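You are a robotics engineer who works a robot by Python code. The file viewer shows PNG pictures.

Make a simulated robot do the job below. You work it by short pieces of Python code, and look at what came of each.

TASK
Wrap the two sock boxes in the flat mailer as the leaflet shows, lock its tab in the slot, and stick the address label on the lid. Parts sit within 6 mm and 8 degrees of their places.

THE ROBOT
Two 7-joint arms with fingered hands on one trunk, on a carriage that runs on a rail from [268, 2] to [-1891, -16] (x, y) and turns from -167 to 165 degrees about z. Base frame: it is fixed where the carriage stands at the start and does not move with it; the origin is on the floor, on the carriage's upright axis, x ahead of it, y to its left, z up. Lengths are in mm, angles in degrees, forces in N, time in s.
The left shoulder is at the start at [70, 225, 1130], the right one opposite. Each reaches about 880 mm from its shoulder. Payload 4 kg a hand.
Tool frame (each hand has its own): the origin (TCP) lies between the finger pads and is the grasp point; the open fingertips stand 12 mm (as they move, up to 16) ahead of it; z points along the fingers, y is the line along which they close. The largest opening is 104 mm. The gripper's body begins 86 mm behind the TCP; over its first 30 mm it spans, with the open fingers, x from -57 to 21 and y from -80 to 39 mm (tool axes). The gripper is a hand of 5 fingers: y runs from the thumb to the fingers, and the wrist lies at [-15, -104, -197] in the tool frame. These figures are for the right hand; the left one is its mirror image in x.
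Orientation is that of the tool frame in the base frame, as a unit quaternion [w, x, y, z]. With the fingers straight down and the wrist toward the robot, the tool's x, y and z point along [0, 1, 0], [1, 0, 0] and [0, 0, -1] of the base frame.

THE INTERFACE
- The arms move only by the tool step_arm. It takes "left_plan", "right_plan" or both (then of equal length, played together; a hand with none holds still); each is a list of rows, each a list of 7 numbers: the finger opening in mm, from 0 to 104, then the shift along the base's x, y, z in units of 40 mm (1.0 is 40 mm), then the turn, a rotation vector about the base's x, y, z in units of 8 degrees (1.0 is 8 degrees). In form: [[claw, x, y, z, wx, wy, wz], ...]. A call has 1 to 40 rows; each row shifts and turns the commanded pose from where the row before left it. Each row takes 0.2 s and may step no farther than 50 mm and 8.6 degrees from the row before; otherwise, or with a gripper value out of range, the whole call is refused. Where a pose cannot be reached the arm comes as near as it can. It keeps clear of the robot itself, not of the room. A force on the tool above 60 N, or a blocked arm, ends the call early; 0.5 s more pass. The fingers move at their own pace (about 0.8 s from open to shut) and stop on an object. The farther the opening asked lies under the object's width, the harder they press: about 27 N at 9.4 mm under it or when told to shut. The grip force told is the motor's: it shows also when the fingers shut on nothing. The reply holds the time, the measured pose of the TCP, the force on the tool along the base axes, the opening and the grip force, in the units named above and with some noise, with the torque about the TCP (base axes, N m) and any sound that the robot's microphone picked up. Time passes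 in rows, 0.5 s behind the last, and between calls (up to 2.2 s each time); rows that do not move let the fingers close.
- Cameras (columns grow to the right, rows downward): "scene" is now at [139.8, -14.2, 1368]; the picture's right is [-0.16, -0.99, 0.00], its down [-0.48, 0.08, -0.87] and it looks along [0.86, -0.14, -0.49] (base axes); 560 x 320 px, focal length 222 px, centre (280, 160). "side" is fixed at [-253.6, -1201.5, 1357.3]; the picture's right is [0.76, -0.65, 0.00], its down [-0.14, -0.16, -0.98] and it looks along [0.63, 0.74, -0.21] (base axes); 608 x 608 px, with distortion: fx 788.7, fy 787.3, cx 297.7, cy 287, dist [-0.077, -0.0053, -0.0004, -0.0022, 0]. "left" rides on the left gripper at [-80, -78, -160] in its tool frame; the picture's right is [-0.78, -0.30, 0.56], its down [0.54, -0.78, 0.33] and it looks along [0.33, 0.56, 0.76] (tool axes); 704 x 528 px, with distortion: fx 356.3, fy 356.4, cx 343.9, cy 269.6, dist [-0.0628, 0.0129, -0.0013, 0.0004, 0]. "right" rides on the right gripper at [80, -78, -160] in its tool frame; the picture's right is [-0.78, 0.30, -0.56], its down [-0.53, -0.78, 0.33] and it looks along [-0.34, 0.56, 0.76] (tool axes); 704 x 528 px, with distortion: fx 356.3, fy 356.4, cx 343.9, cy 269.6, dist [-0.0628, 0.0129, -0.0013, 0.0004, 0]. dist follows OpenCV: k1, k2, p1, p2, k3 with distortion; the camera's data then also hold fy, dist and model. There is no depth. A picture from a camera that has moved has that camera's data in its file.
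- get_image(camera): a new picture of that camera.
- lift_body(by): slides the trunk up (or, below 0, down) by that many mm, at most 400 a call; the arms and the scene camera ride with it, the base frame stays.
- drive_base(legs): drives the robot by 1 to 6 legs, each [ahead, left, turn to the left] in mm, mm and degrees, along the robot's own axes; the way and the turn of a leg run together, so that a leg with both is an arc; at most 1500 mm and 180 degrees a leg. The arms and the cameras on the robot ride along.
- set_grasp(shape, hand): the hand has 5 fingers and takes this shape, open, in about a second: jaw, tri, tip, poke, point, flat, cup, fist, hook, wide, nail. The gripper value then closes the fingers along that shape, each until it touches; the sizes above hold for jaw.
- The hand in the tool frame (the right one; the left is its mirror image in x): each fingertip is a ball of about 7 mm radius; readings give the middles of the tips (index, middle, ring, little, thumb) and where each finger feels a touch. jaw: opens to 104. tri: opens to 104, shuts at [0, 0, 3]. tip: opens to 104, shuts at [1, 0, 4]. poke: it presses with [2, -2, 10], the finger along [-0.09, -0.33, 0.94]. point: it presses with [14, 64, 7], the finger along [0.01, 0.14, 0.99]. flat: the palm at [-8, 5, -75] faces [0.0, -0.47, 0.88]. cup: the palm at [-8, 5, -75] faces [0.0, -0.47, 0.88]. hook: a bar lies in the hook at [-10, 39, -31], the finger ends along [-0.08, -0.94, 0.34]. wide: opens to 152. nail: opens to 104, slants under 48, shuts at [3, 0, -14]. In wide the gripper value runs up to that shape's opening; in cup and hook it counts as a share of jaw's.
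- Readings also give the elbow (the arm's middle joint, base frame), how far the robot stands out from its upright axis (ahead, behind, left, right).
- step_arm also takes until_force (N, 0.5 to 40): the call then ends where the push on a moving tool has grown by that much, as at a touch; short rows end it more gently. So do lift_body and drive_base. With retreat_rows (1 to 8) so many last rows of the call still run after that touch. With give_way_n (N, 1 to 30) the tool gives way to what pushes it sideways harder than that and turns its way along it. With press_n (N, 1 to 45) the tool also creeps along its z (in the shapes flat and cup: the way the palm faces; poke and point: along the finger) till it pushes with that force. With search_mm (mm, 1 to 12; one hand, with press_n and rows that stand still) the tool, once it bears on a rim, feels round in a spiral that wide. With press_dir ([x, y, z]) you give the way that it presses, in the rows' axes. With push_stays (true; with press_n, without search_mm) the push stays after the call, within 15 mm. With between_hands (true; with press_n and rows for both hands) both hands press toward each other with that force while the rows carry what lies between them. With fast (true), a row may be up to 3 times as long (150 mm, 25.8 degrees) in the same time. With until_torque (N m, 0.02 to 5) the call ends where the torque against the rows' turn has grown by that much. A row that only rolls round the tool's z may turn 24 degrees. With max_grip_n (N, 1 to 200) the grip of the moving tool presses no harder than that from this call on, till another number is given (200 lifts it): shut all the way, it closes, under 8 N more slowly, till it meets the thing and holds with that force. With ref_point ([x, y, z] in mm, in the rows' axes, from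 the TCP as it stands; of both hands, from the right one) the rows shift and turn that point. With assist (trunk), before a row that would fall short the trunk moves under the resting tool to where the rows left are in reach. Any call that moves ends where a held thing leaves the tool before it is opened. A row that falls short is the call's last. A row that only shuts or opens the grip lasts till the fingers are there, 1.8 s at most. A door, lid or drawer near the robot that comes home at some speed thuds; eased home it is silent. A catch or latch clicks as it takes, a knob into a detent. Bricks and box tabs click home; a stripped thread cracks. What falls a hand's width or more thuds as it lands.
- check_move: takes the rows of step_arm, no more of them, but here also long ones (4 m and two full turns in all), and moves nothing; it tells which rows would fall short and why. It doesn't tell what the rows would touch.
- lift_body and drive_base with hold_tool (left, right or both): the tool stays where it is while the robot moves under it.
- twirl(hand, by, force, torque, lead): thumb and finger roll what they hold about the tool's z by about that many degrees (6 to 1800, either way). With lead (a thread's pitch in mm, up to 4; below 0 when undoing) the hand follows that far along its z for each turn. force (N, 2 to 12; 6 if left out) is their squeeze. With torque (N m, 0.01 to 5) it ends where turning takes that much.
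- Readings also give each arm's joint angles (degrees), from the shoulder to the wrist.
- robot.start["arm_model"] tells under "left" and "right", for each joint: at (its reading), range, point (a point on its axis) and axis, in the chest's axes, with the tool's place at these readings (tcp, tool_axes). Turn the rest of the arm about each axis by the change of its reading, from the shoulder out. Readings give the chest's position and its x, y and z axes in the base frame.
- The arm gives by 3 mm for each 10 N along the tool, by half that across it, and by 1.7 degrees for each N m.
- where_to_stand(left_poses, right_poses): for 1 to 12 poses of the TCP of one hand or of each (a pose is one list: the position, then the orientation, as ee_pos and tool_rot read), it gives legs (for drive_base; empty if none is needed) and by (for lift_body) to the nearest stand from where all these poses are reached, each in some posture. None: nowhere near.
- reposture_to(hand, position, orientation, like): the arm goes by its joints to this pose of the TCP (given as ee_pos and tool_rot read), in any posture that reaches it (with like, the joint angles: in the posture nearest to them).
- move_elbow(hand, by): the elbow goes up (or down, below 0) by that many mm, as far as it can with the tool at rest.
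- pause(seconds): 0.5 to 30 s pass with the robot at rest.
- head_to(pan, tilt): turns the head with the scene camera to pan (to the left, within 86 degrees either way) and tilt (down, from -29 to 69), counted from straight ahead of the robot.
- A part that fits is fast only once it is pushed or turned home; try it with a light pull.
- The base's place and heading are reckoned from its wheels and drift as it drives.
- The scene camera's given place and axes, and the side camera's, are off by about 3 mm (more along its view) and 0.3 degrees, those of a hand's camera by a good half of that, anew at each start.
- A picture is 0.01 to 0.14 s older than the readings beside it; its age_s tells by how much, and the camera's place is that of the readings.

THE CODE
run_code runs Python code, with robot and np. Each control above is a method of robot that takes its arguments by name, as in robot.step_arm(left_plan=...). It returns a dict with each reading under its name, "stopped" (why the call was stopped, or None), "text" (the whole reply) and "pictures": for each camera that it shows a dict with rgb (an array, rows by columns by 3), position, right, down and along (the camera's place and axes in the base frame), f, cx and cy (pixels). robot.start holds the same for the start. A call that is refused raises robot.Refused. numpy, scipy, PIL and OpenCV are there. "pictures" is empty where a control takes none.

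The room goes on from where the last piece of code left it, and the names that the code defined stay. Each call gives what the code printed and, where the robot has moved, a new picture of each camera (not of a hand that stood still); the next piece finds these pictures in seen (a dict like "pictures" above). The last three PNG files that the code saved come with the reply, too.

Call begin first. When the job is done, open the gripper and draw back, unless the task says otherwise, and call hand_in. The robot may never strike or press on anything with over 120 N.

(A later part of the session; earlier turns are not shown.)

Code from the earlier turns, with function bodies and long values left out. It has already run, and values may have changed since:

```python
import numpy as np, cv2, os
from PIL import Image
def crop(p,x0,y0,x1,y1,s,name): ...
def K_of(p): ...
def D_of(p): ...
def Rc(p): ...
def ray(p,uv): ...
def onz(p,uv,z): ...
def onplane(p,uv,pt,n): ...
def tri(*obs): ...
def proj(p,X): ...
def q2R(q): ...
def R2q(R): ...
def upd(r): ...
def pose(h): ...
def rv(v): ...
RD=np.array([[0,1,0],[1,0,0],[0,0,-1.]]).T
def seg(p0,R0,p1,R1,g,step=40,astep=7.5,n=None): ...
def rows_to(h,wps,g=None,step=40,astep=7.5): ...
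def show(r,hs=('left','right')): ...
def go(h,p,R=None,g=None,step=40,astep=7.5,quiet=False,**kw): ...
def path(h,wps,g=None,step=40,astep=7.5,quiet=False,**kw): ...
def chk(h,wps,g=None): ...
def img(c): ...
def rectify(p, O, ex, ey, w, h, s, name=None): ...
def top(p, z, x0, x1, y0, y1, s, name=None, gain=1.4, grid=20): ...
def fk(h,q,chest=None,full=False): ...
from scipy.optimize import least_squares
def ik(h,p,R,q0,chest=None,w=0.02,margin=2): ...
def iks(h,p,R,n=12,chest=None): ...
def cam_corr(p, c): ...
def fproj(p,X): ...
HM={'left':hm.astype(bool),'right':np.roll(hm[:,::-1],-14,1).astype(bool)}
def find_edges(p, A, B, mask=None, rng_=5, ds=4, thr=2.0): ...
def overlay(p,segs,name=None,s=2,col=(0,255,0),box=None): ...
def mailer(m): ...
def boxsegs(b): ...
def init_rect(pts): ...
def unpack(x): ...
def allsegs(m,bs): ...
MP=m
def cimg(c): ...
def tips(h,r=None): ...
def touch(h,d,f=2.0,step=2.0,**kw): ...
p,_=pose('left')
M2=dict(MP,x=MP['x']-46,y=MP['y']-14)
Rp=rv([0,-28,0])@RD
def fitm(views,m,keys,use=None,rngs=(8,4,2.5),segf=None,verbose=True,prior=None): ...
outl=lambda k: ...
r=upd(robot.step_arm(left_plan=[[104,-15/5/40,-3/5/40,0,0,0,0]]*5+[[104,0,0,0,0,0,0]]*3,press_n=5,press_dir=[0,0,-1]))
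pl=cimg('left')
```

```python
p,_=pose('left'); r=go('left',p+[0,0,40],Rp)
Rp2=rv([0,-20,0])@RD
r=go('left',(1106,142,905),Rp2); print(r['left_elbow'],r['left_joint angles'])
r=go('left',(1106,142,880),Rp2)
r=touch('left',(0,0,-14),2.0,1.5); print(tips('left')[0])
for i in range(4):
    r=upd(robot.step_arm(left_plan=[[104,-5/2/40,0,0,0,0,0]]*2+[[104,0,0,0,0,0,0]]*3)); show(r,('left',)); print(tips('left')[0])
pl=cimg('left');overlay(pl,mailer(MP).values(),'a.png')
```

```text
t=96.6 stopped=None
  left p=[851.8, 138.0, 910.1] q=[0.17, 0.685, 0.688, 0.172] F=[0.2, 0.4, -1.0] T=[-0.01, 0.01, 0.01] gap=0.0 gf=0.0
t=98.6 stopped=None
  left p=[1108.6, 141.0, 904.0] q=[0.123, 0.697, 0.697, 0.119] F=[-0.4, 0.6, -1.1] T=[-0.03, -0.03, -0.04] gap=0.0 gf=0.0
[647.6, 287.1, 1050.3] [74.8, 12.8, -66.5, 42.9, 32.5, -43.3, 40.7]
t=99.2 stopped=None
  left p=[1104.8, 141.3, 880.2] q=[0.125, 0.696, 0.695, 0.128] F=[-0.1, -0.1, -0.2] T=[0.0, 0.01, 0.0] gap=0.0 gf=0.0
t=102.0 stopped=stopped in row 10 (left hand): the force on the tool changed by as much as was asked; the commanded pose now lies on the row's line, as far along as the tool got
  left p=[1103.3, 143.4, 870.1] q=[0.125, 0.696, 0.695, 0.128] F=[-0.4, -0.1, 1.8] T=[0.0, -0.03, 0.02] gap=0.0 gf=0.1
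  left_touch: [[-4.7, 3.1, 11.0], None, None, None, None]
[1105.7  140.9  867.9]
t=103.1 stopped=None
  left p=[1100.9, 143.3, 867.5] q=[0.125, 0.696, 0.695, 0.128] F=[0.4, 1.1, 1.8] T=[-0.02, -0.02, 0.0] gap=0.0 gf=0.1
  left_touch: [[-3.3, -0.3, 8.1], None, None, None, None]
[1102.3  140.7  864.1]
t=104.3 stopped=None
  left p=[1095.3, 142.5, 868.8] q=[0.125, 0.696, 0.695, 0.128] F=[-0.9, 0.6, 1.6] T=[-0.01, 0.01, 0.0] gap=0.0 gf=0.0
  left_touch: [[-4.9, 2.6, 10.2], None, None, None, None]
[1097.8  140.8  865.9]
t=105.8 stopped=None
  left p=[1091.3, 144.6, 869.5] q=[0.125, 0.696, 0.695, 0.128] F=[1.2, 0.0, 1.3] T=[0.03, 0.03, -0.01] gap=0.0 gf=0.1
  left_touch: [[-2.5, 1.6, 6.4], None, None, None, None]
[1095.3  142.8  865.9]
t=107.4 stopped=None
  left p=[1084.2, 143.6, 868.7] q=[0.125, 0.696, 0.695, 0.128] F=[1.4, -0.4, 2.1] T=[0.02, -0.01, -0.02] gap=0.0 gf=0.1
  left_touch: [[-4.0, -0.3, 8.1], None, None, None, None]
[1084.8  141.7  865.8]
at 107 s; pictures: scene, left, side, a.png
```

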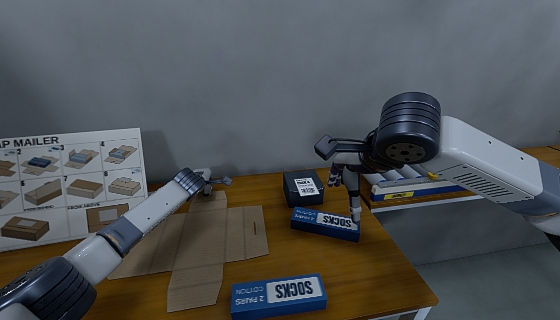

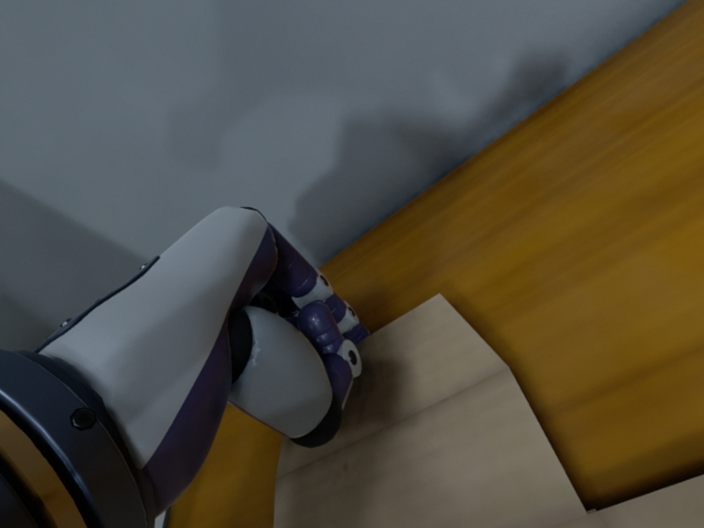

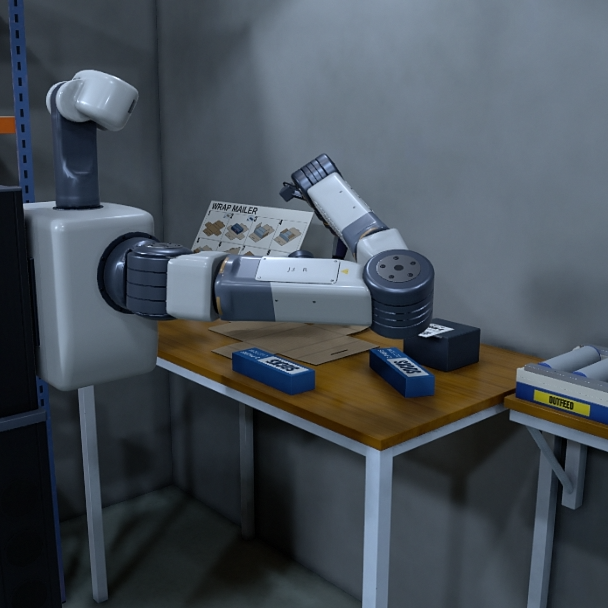

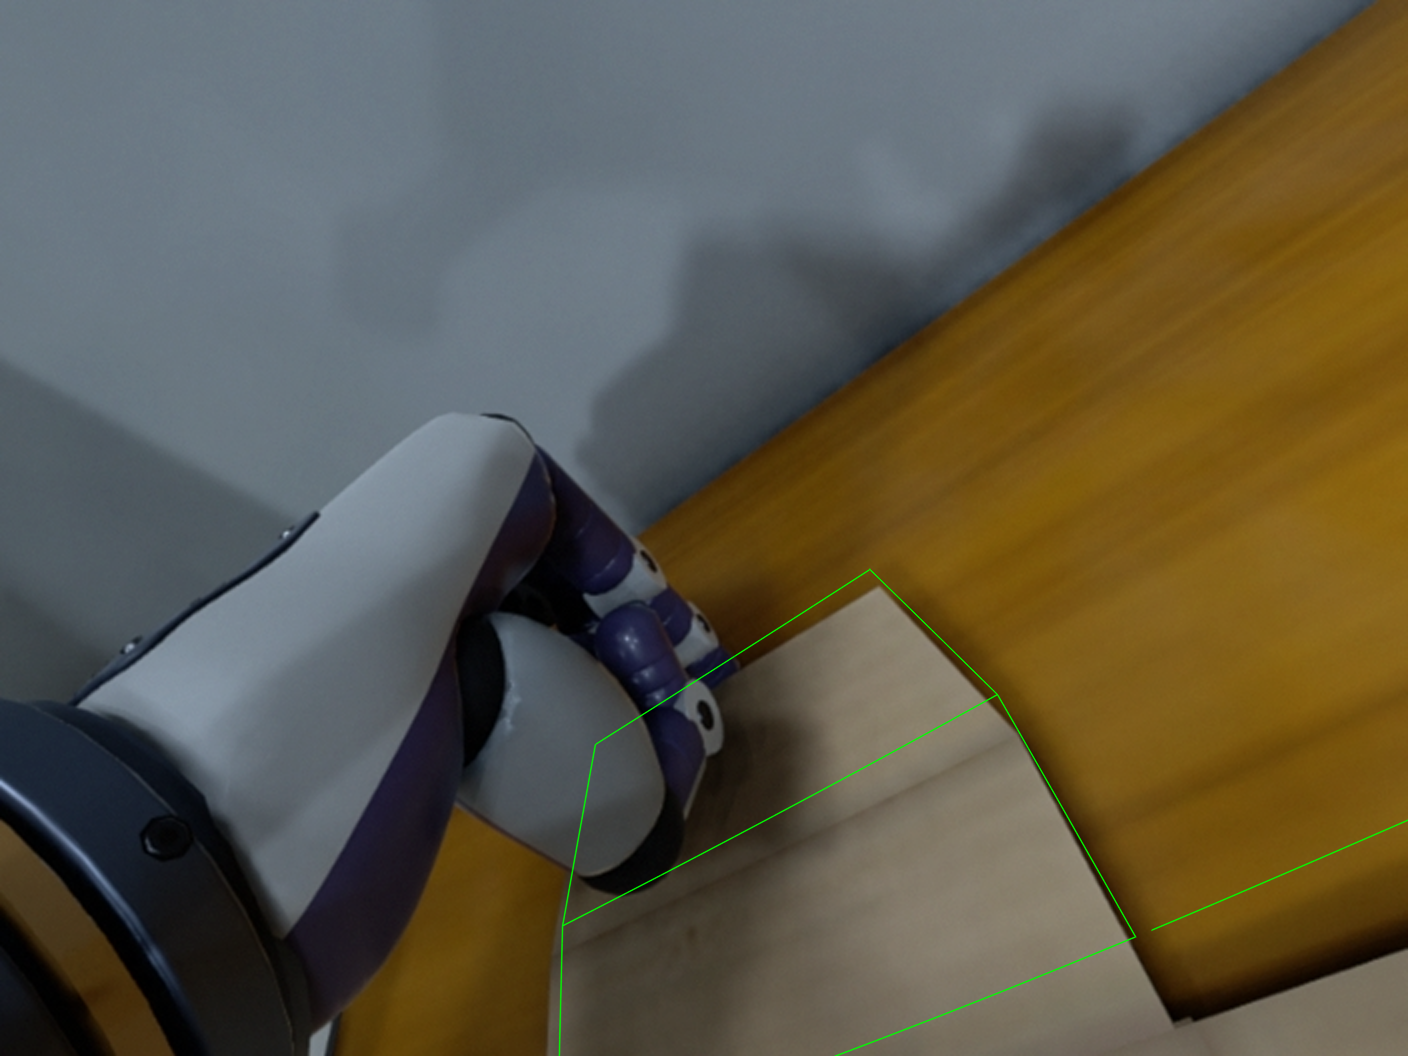

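```python
pr=cimg('right')
M=dict(MP,x=MP['x']-15,y=MP['y']-1,aF=4,yaw=0.5)
M=fitm([('right',pr)],M,['x','y','yaw'],lambda k:outl(k) and k[0]=='S',rngs=(12,6,3))
M=fitm([('left',pl),('right',pr)],M,['x','y','yaw','aF','aF2'],outl,rngs=(12,6,3))
Image.fromarray(np.hstack([overlay(pl,mailer(M).values(),box=(250,150,704,528)),overlay(pr,mailer(M).values(),box=(0,0,300,378))])).save('a.png')
```

```text
{'x': 882.2, 'y': 140.0, 'yaw': 0.3} n 78 med 0.01
{'x': 882.2, 'y': 139.9, 'yaw': 0.2, 'aF': 4.5, 'aF2': -3.4} n 144 med 0.24
at 107 s; pictures: a.png
```

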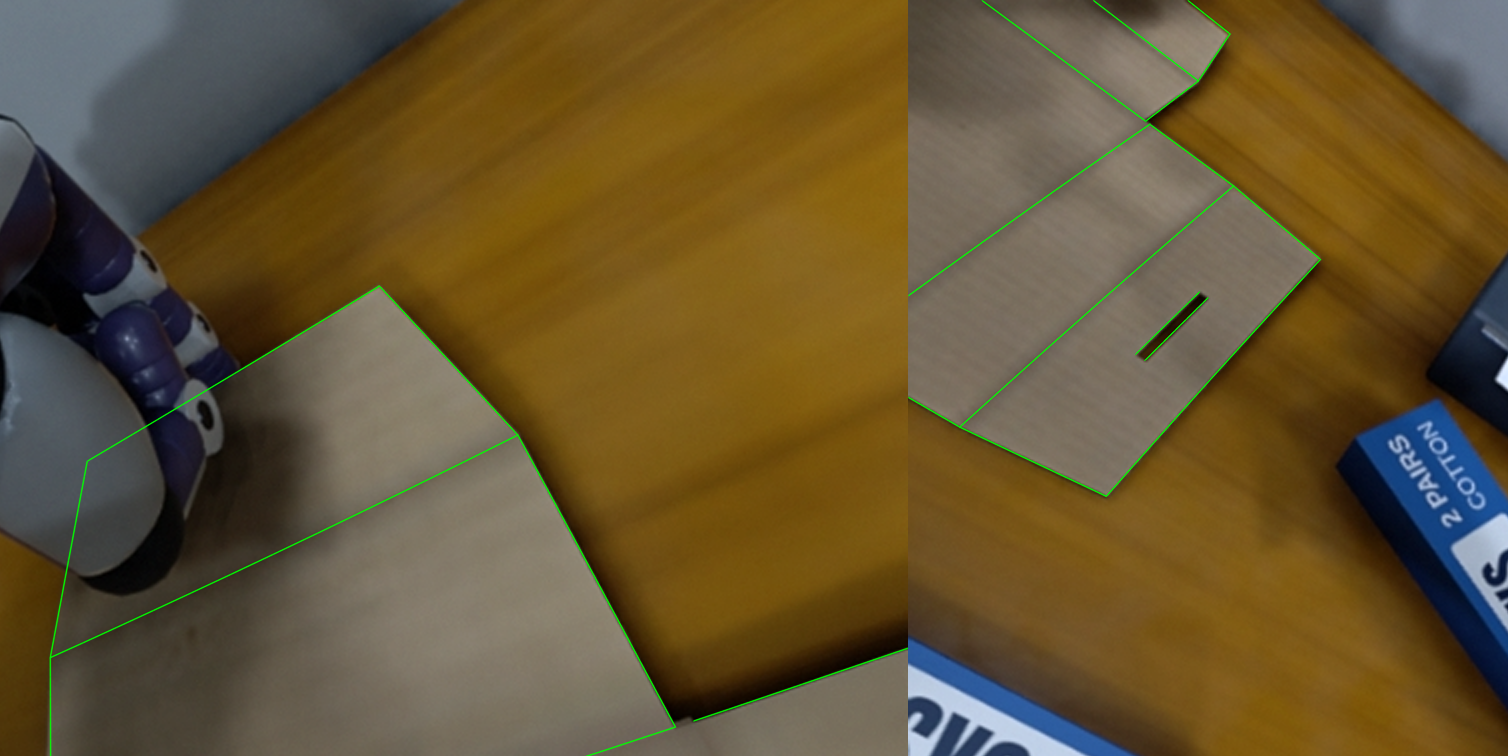

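```python
r=upd(robot.step_arm(left_plan=[[104,-35/10/40,7/10/40,0,0,0,0]]*10+[[104,0,0,0,0,0,0]]*3)); show(r,('left',)); print(tips('left')[0])
pl=cimg('left');pr=cimg('right')
M.update(x=M['x']-35,yaw=2)
M=fitm([('right',pr)],M,['x','y','yaw'],lambda k:outl(k) and k[0]=='S',rngs=(12,6,3))
M=fitm([('left',pl),('right',pr)],M,['x','y','yaw','aF','aF2'],outl,rngs=(12,6,3))
Image.fromarray(np.hstack([overlay(pl,mailer(M).values(),box=(250,150,704,528)),overlay(pr,mailer(M).values(),box=(0,0,300,378))])).save('a.png')
```

```text
t=110.6 stopped=None
  left p=[1049.8, 152.4, 870.4] q=[0.125, 0.696, 0.696, 0.128] F=[2.4, 0.2, 3.5] T=[0.02, 0.0, 0.0] gap=0.0 gf=0.1
  left_touch: [[-6.2, -5.1, 7.2], None, None, None, None]
[1044.3  148.6  868.5]
{'x': 859.1, 'y': 153.4, 'yaw': -0.7} n 23 med 0.54
{'x': 869.8, 'y': 156.8, 'yaw': -1.7, 'aF': -7.4, 'aF2': 3.7} n 85 med 0.61
at 111 s; pictures: scene, left, side, a.png
```

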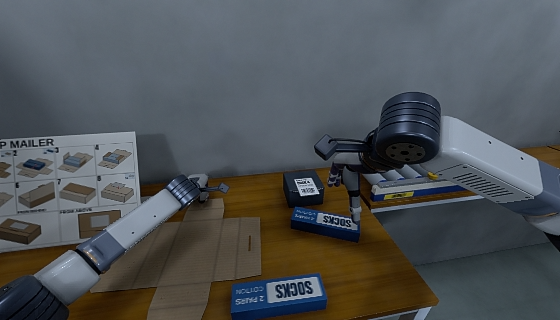

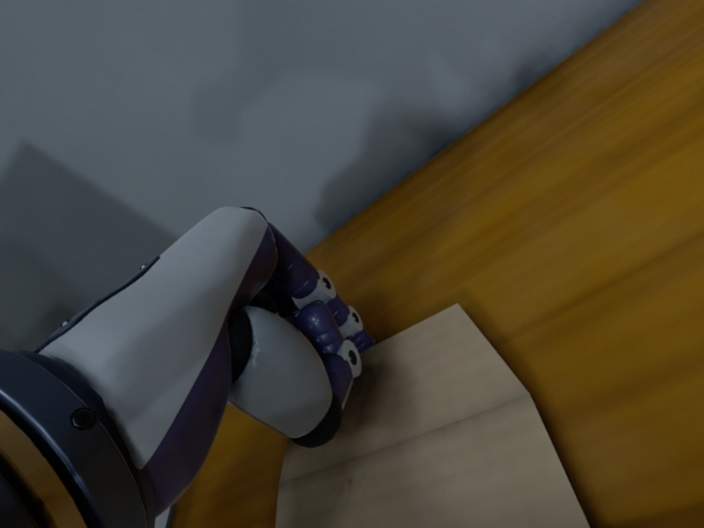

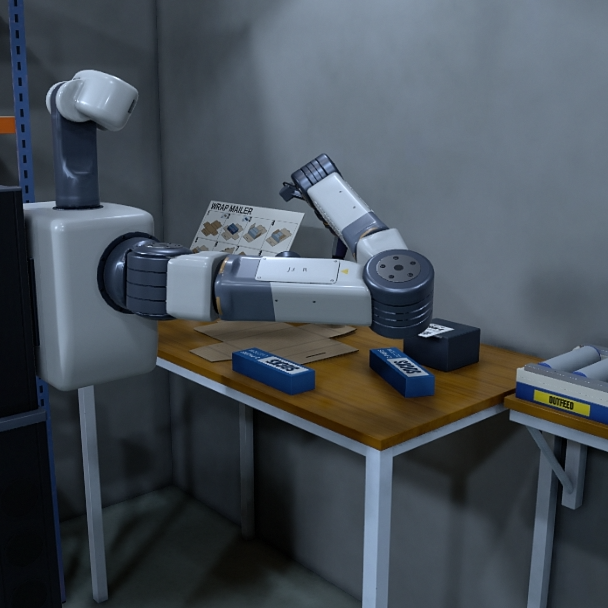

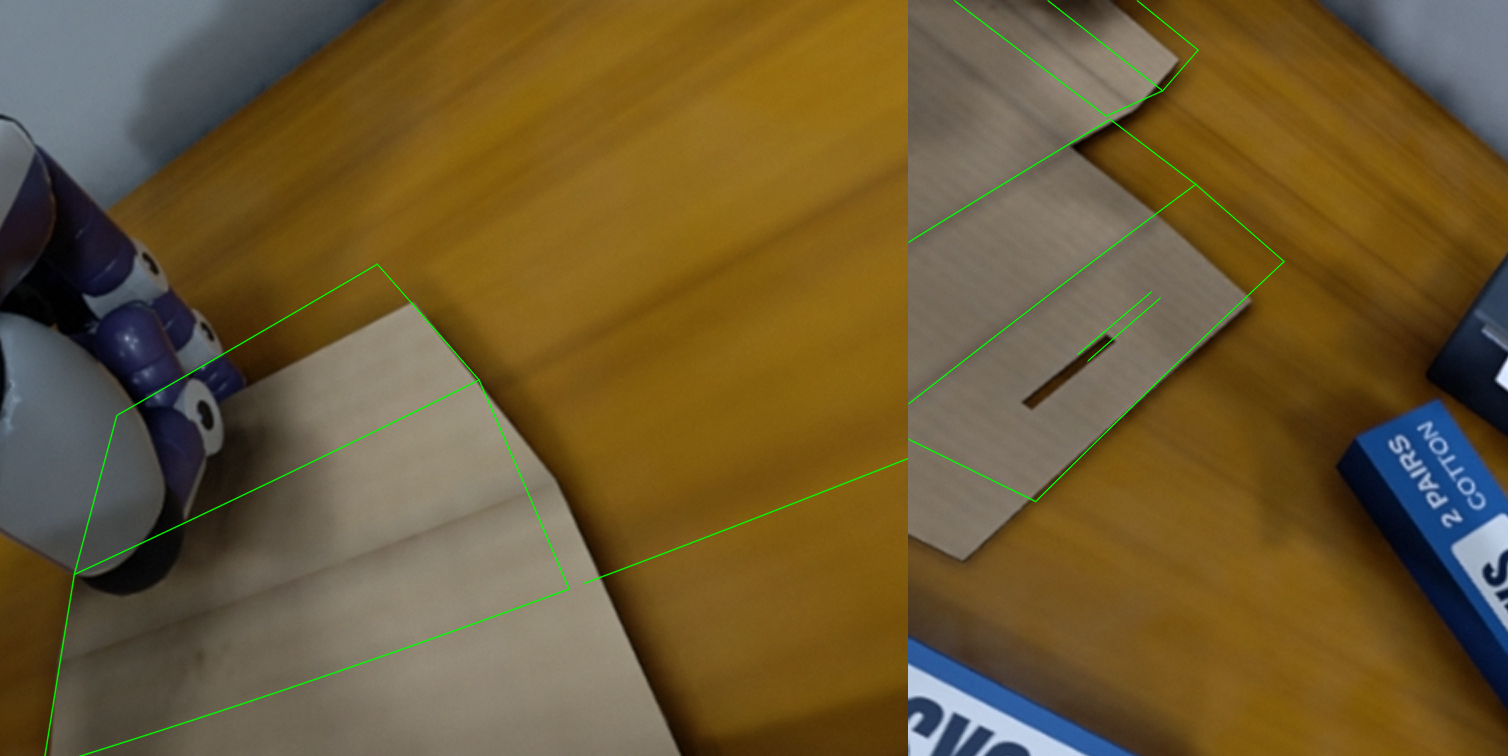

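```python
p,_=pose('left'); r=go('left',p+[8,0,3],Rp2); r=go('left',p+[8,0,70],Rp2)
r=go('left',(800,240,1060),RD); v1=cimg('left')
r=go('left',(760,440,1060),RD); v2=cimg('left')
M.update(x=838,y=158,yaw=-4,aF=2,aF2=0)
top(v1,863,620,1100,-60,420,2.6,'a.png')
Image.fromarray(v1['rgb']).save('b.png')
```

```text
t=111.6 stopped=None
  left p=[1056.3, 150.2, 870.8] q=[0.122, 0.697, 0.696, 0.12] F=[-0.6, -0.8, -0.7] T=[0.01, -0.03, 0.0] gap=0.0 gf=0.1
t=112.5 stopped=None
  left p=[1059.2, 153.0, 942.7] q=[0.12, 0.697, 0.696, 0.123] F=[0.4, 0.3, -0.3] T=[0.02, 0.03, -0.04] gap=0.0 gf=0.1
t=114.6 stopped=None
  left p=[798.1, 239.8, 1058.0] q=[0.003, 0.705, 0.709, 0.004] F=[0.0, 0.5, 0.5] T=[-0.03, 0.01, -0.01] gap=0.0 gf=0.0
t=116.3 stopped=None
  left p=[759.3, 439.6, 1060.3] q=[0.0, 0.71, 0.705, -0.001] F=[0.2, 0.0, -0.2] T=[0.03, 0.0, 0.02] gap=0.0 gf=0.0
at 116 s; pictures: scene, left, side, a.png, b.png
```

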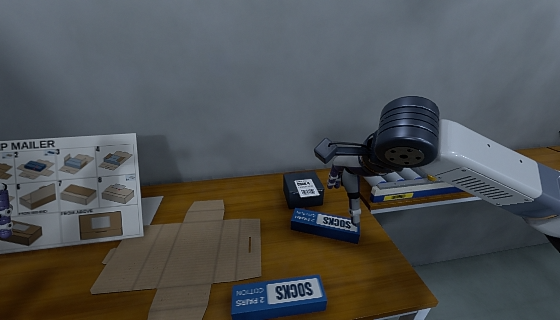

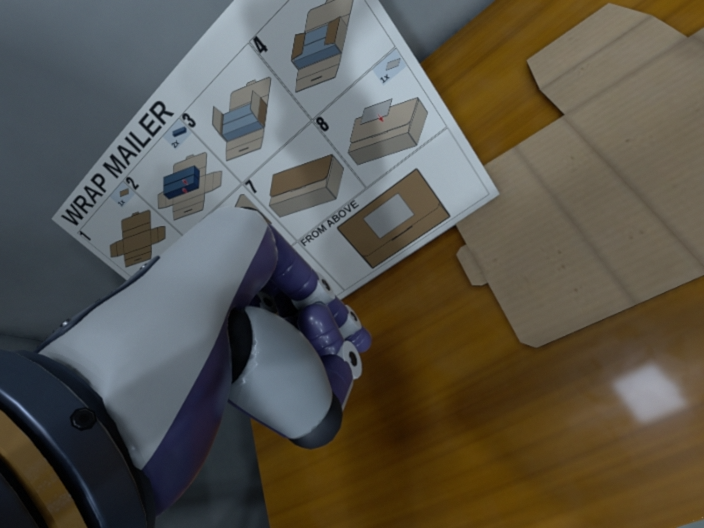

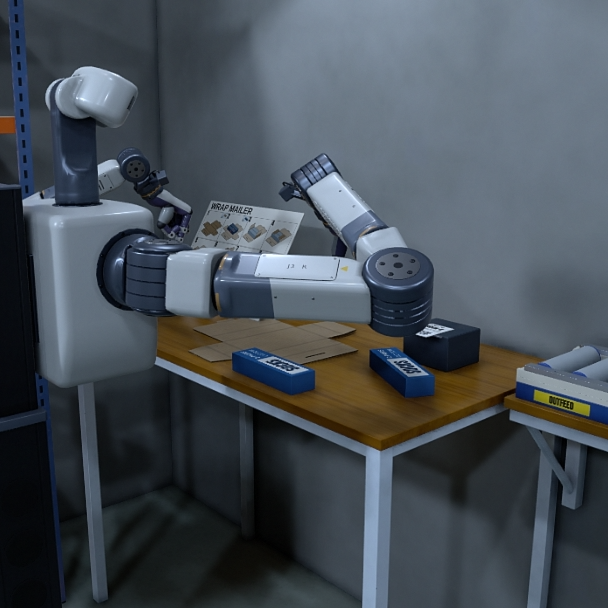

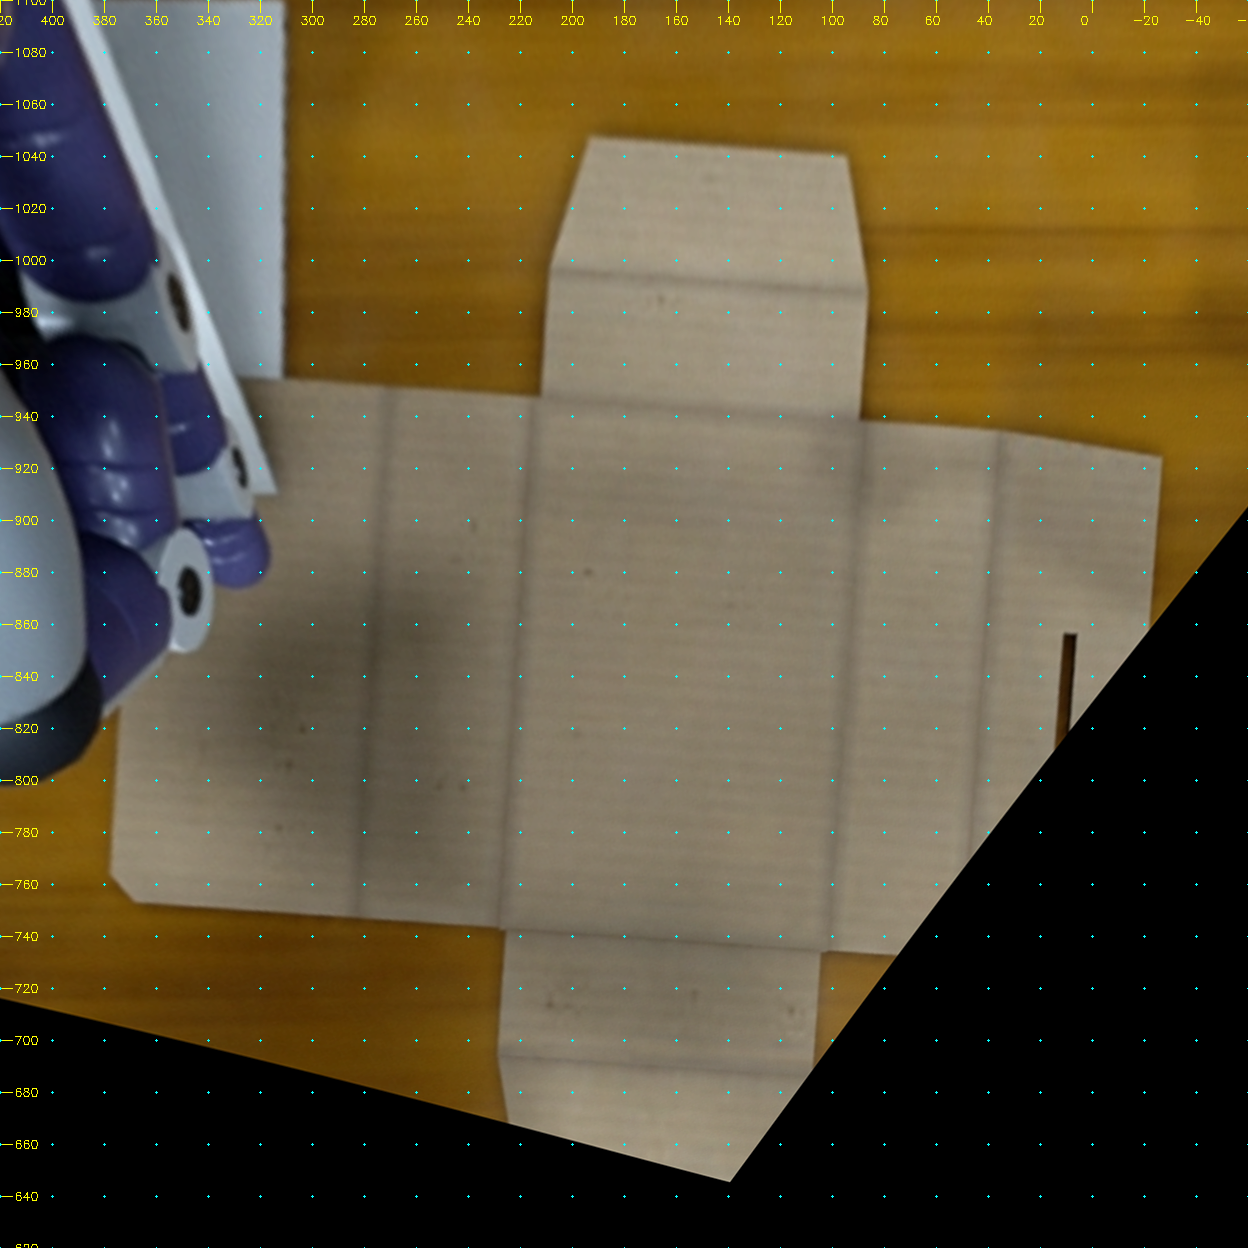

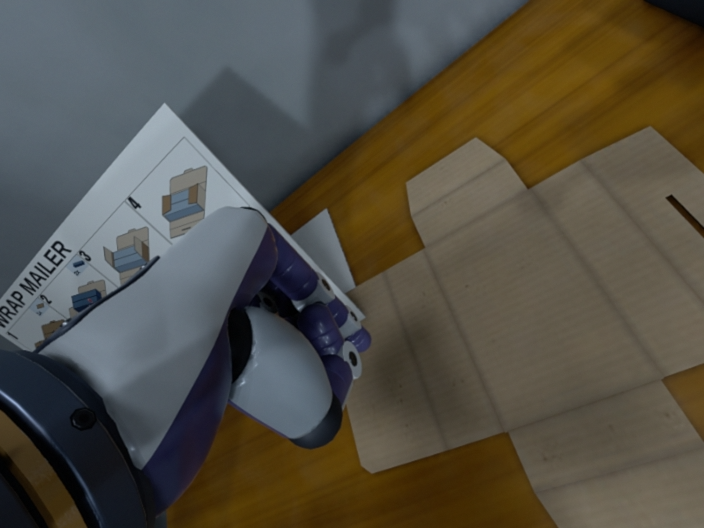

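```python
M.update(x=841,y=158,yaw=-4,aF=2,aF2=0)
M=fitm([('left',v1),('left',v2),('right',cimg('right'))],M,['x','y','yaw','aF','aF2','aB','aB2'],outl)
print('leaflet corners',tri((v1,(164,103)),(cimg('side'),(305,214))),onz(v2,(499,195),863),tri((v2,(52,217)),(cimg('side'),(212,201))))
r=go('left',(800,380,1000),Rp)
R90=rv([0,0,80])@rv([0,1.5,0])@RD
r=path('right',[((780,-40,1020),R90),((860,150,930),R90)],g=104); print(r['right_elbow'],r['right_joint angles'])
r=go('right',(860,150,882),R90)
r=upd(robot.step_arm(right_plan=[[104,0,0,0,0,0,0]]*8,press_n=10,push_stays=True)); show(r,('right',))
```

```text
{'x': 840.3, 'y': 157.7, 'yaw': -4.1, 'aF': 4.9, 'aF2': -6.8, 'aB': -1.4, 'aB2': -5.4} n 343 med 0.4
leaflet corners (array([1064.4,  313.6, 1121.6]), [1.0, 1.0]) [907.3 312.  863. ] (array([1066. ,  733.8, 1122.4]), [1.0, 1.0])
t=117.7 stopped=None
  left p=[800.3, 380.8, 1000.2] q=[0.171, 0.684, 0.688, 0.169] F=[-0.1, -0.2, 0.1] T=[0.01, -0.03, -0.01] gap=0.0 gf=0.1
t=121.7 stopped=None
  right p=[858.0, 150.8, 930.4] q=[-0.003, 0.087, 0.996, -0.013] F=[0.4, 0.1, 0.6] T=[-0.03, -0.04, 0.03] gap=103.6 gf=0.1
[656.7, -189.5, 1075.4] [78.6, -1.9, -68.1, 56.3, 84.0, -69.8, -27.6]
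t=122.6 stopped=None
  right p=[860.8, 147.9, 882.3] q=[0.001, 0.087, 0.996, -0.012] F=[0.1, -0.3, 0.0] T=[0.03, -0.03, 0.01] gap=103.6 gf=0.0
t=124.7 stopped=None
  right p=[861.7, 150.6, 874.3] q=[0.005, 0.087, 0.996, -0.002] F=[-0.5, -1.4, 9.9] T=[0.58, -0.22, -0.03] gap=104.1 gf=0.1
  right_touch: [None, [-8.1, 62.9, 12.3], None, None, None]
at 125 s; pictures: scene, right, left, side
```

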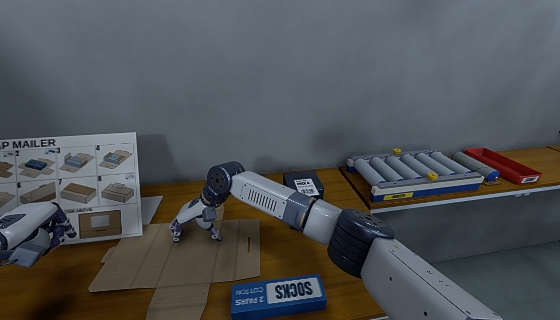

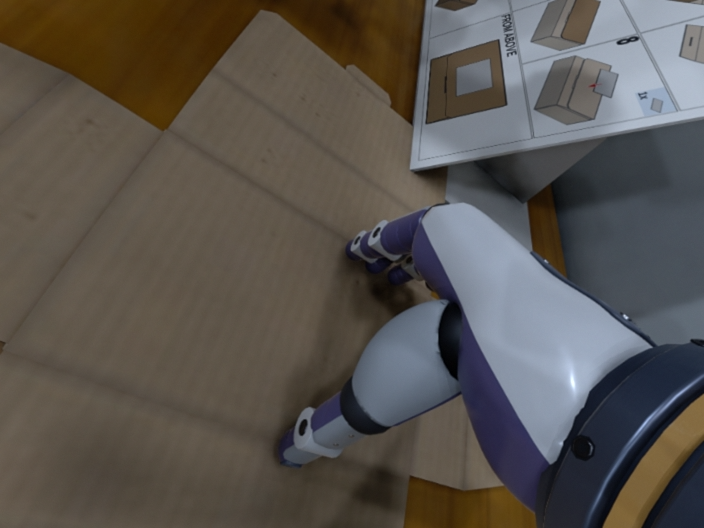

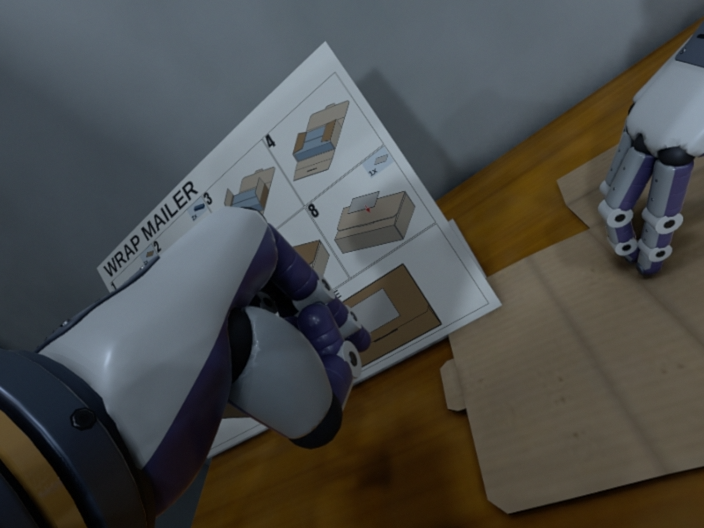

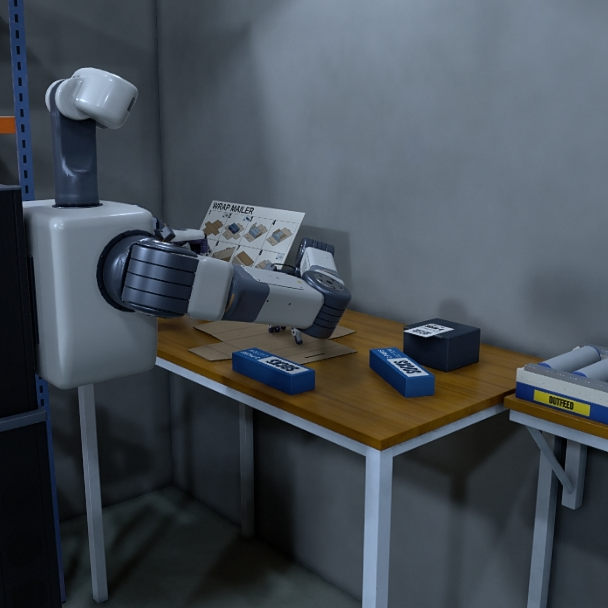

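```python
r=path('left',[((870,350,920),Rp2),((893,350,882),Rp2)]); print(r['left_elbow'])
for i in range(5):
    r=upd(robot.step_arm(left_plan=[[104,3/40,0,0,0,0,0]]*3+[[104,0,0,0,0,0,0]]*2)); show(r); 
    pr=cimg('right')
    if abs(r['left_wrist_force'][0])>7: break
print(onz(pr,(411,168),863))
```

```text
t=129.3 stopped=None
  left p=[895.9, 349.5, 881.0] q=[0.122, 0.696, 0.697, 0.124] F=[-0.1, 0.0, 0.2] T=[0.01, 0.0, 0.02] gap=0.0 gf=0.1
  right_touch: [None, [-7.8, 61.9, 11.4], None, None, None]
[456.6, 527.7, 1040.9]
t=130.8 stopped=None
  left p=[904.9, 350.3, 882.0] q=[0.122, 0.696, 0.697, 0.124] F=[-3.6, -0.3, 2.0] T=[-0.01, 0.04, -0.04] gap=0.0 gf=0.1
  right p=[860.0, 150.2, 874.6] q=[0.006, 0.087, 0.996, 0.0] F=[0.8, 0.1, 9.8] T=[0.56, -0.24, -0.06] gap=104.0 gf=0.0
  left_touch: [[-6.5, -0.1, 10.0], None, None, None, None]
  right_touch: [None, [-7.9, 62.1, 13.0], None, None, None]
t=132.4 stopped=None
  left p=[912.0, 349.5, 880.9] q=[0.122, 0.696, 0.697, 0.123] F=[-8.5, -1.0, 2.3] T=[-0.04, 0.08, -0.05] gap=0.0 gf=0.0
  right p=[861.3, 150.3, 874.3] q=[0.006, 0.09, 0.996, 0.0] F=[4.0, 0.7, 9.2] T=[0.55, -0.23, -0.18] gap=103.3 gf=0.0
  left_touch: [[-5.1, -0.3, 10.5], None, None, None, None]
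  right_touch: [None, [-7.9, 62.0, 10.9], None, None, None]
[916.4 323.9 863. ]
at 132 s; pictures: scene, left, side
```

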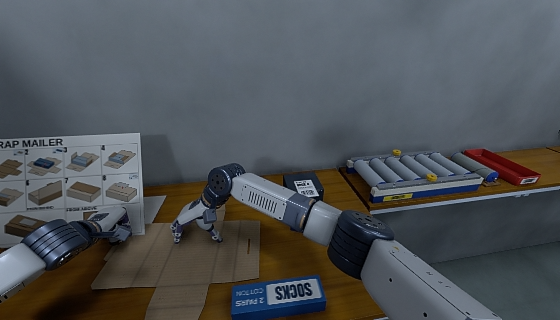

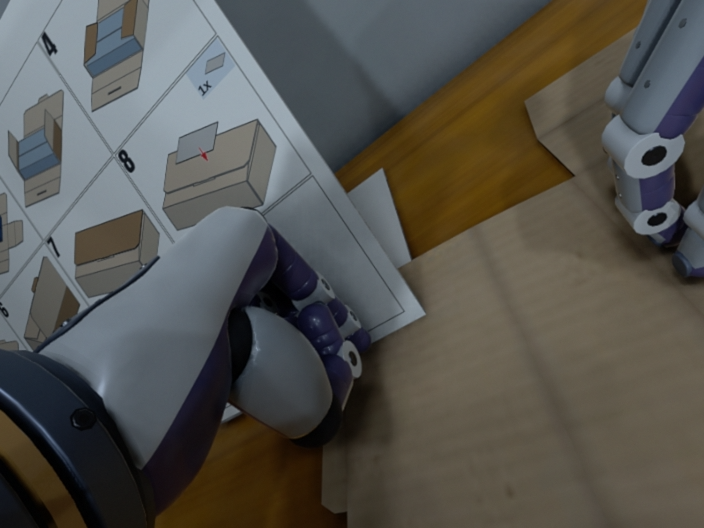

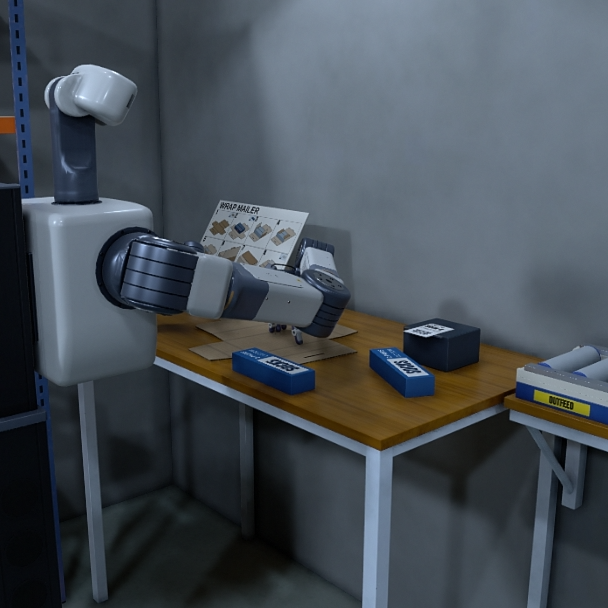

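```python
p,_=pose('left'); r=go('left',p+[-25,0,10],Rp2); r=go('left',(830,400,960),RD); v1=cimg('left')
p,R=pose('right'); r=go('right',p+[0,0,25],R90); v2=cimg('right')
M.update(yaw=-6.5,aB=0,aB2=0,aF=2,aF2=0)
M=fitm([('left',v1),('right',v2)],M,['x','y','yaw'],outl,rngs=(12,8,4,2.5))
top(v1,863,820,1060,220,460,5,'a.png')
crop(v2,330,40,570,260,6,'b.png')
```

```text
t=133.1 stopped=None
  left p=[890.7, 349.4, 890.1] q=[0.123, 0.696, 0.696, 0.124] F=[0.4, -0.2, -0.1] T=[0.02, -0.01, 0.0] gap=0.0 gf=0.1
  right_touch: [None, [-7.6, 60.7, 11.0], None, None, None]
t=134.3 stopped=None
  left p=[828.1, 401.0, 961.5] q=[0.001, 0.709, 0.705, 0.002] F=[0.0, 0.4, 0.4] T=[-0.03, 0.01, 0.0] gap=0.0 gf=0.1
  right_touch: [None, [-8.0, 60.6, 12.1], None, None, None]
t=135.2 stopped=None
  right p=[860.3, 148.4, 893.4] q=[-0.005, 0.087, 0.996, -0.024] F=[-0.2, -0.1, 0.4] T=[0.03, 0.02, 0.0] gap=103.9 gf=0.0
{'x': 841.2, 'y': 158.5, 'yaw': -5.7} n 150 med 0.52
at 135 s; pictures: scene, right, left, side, a.png, b.png
```

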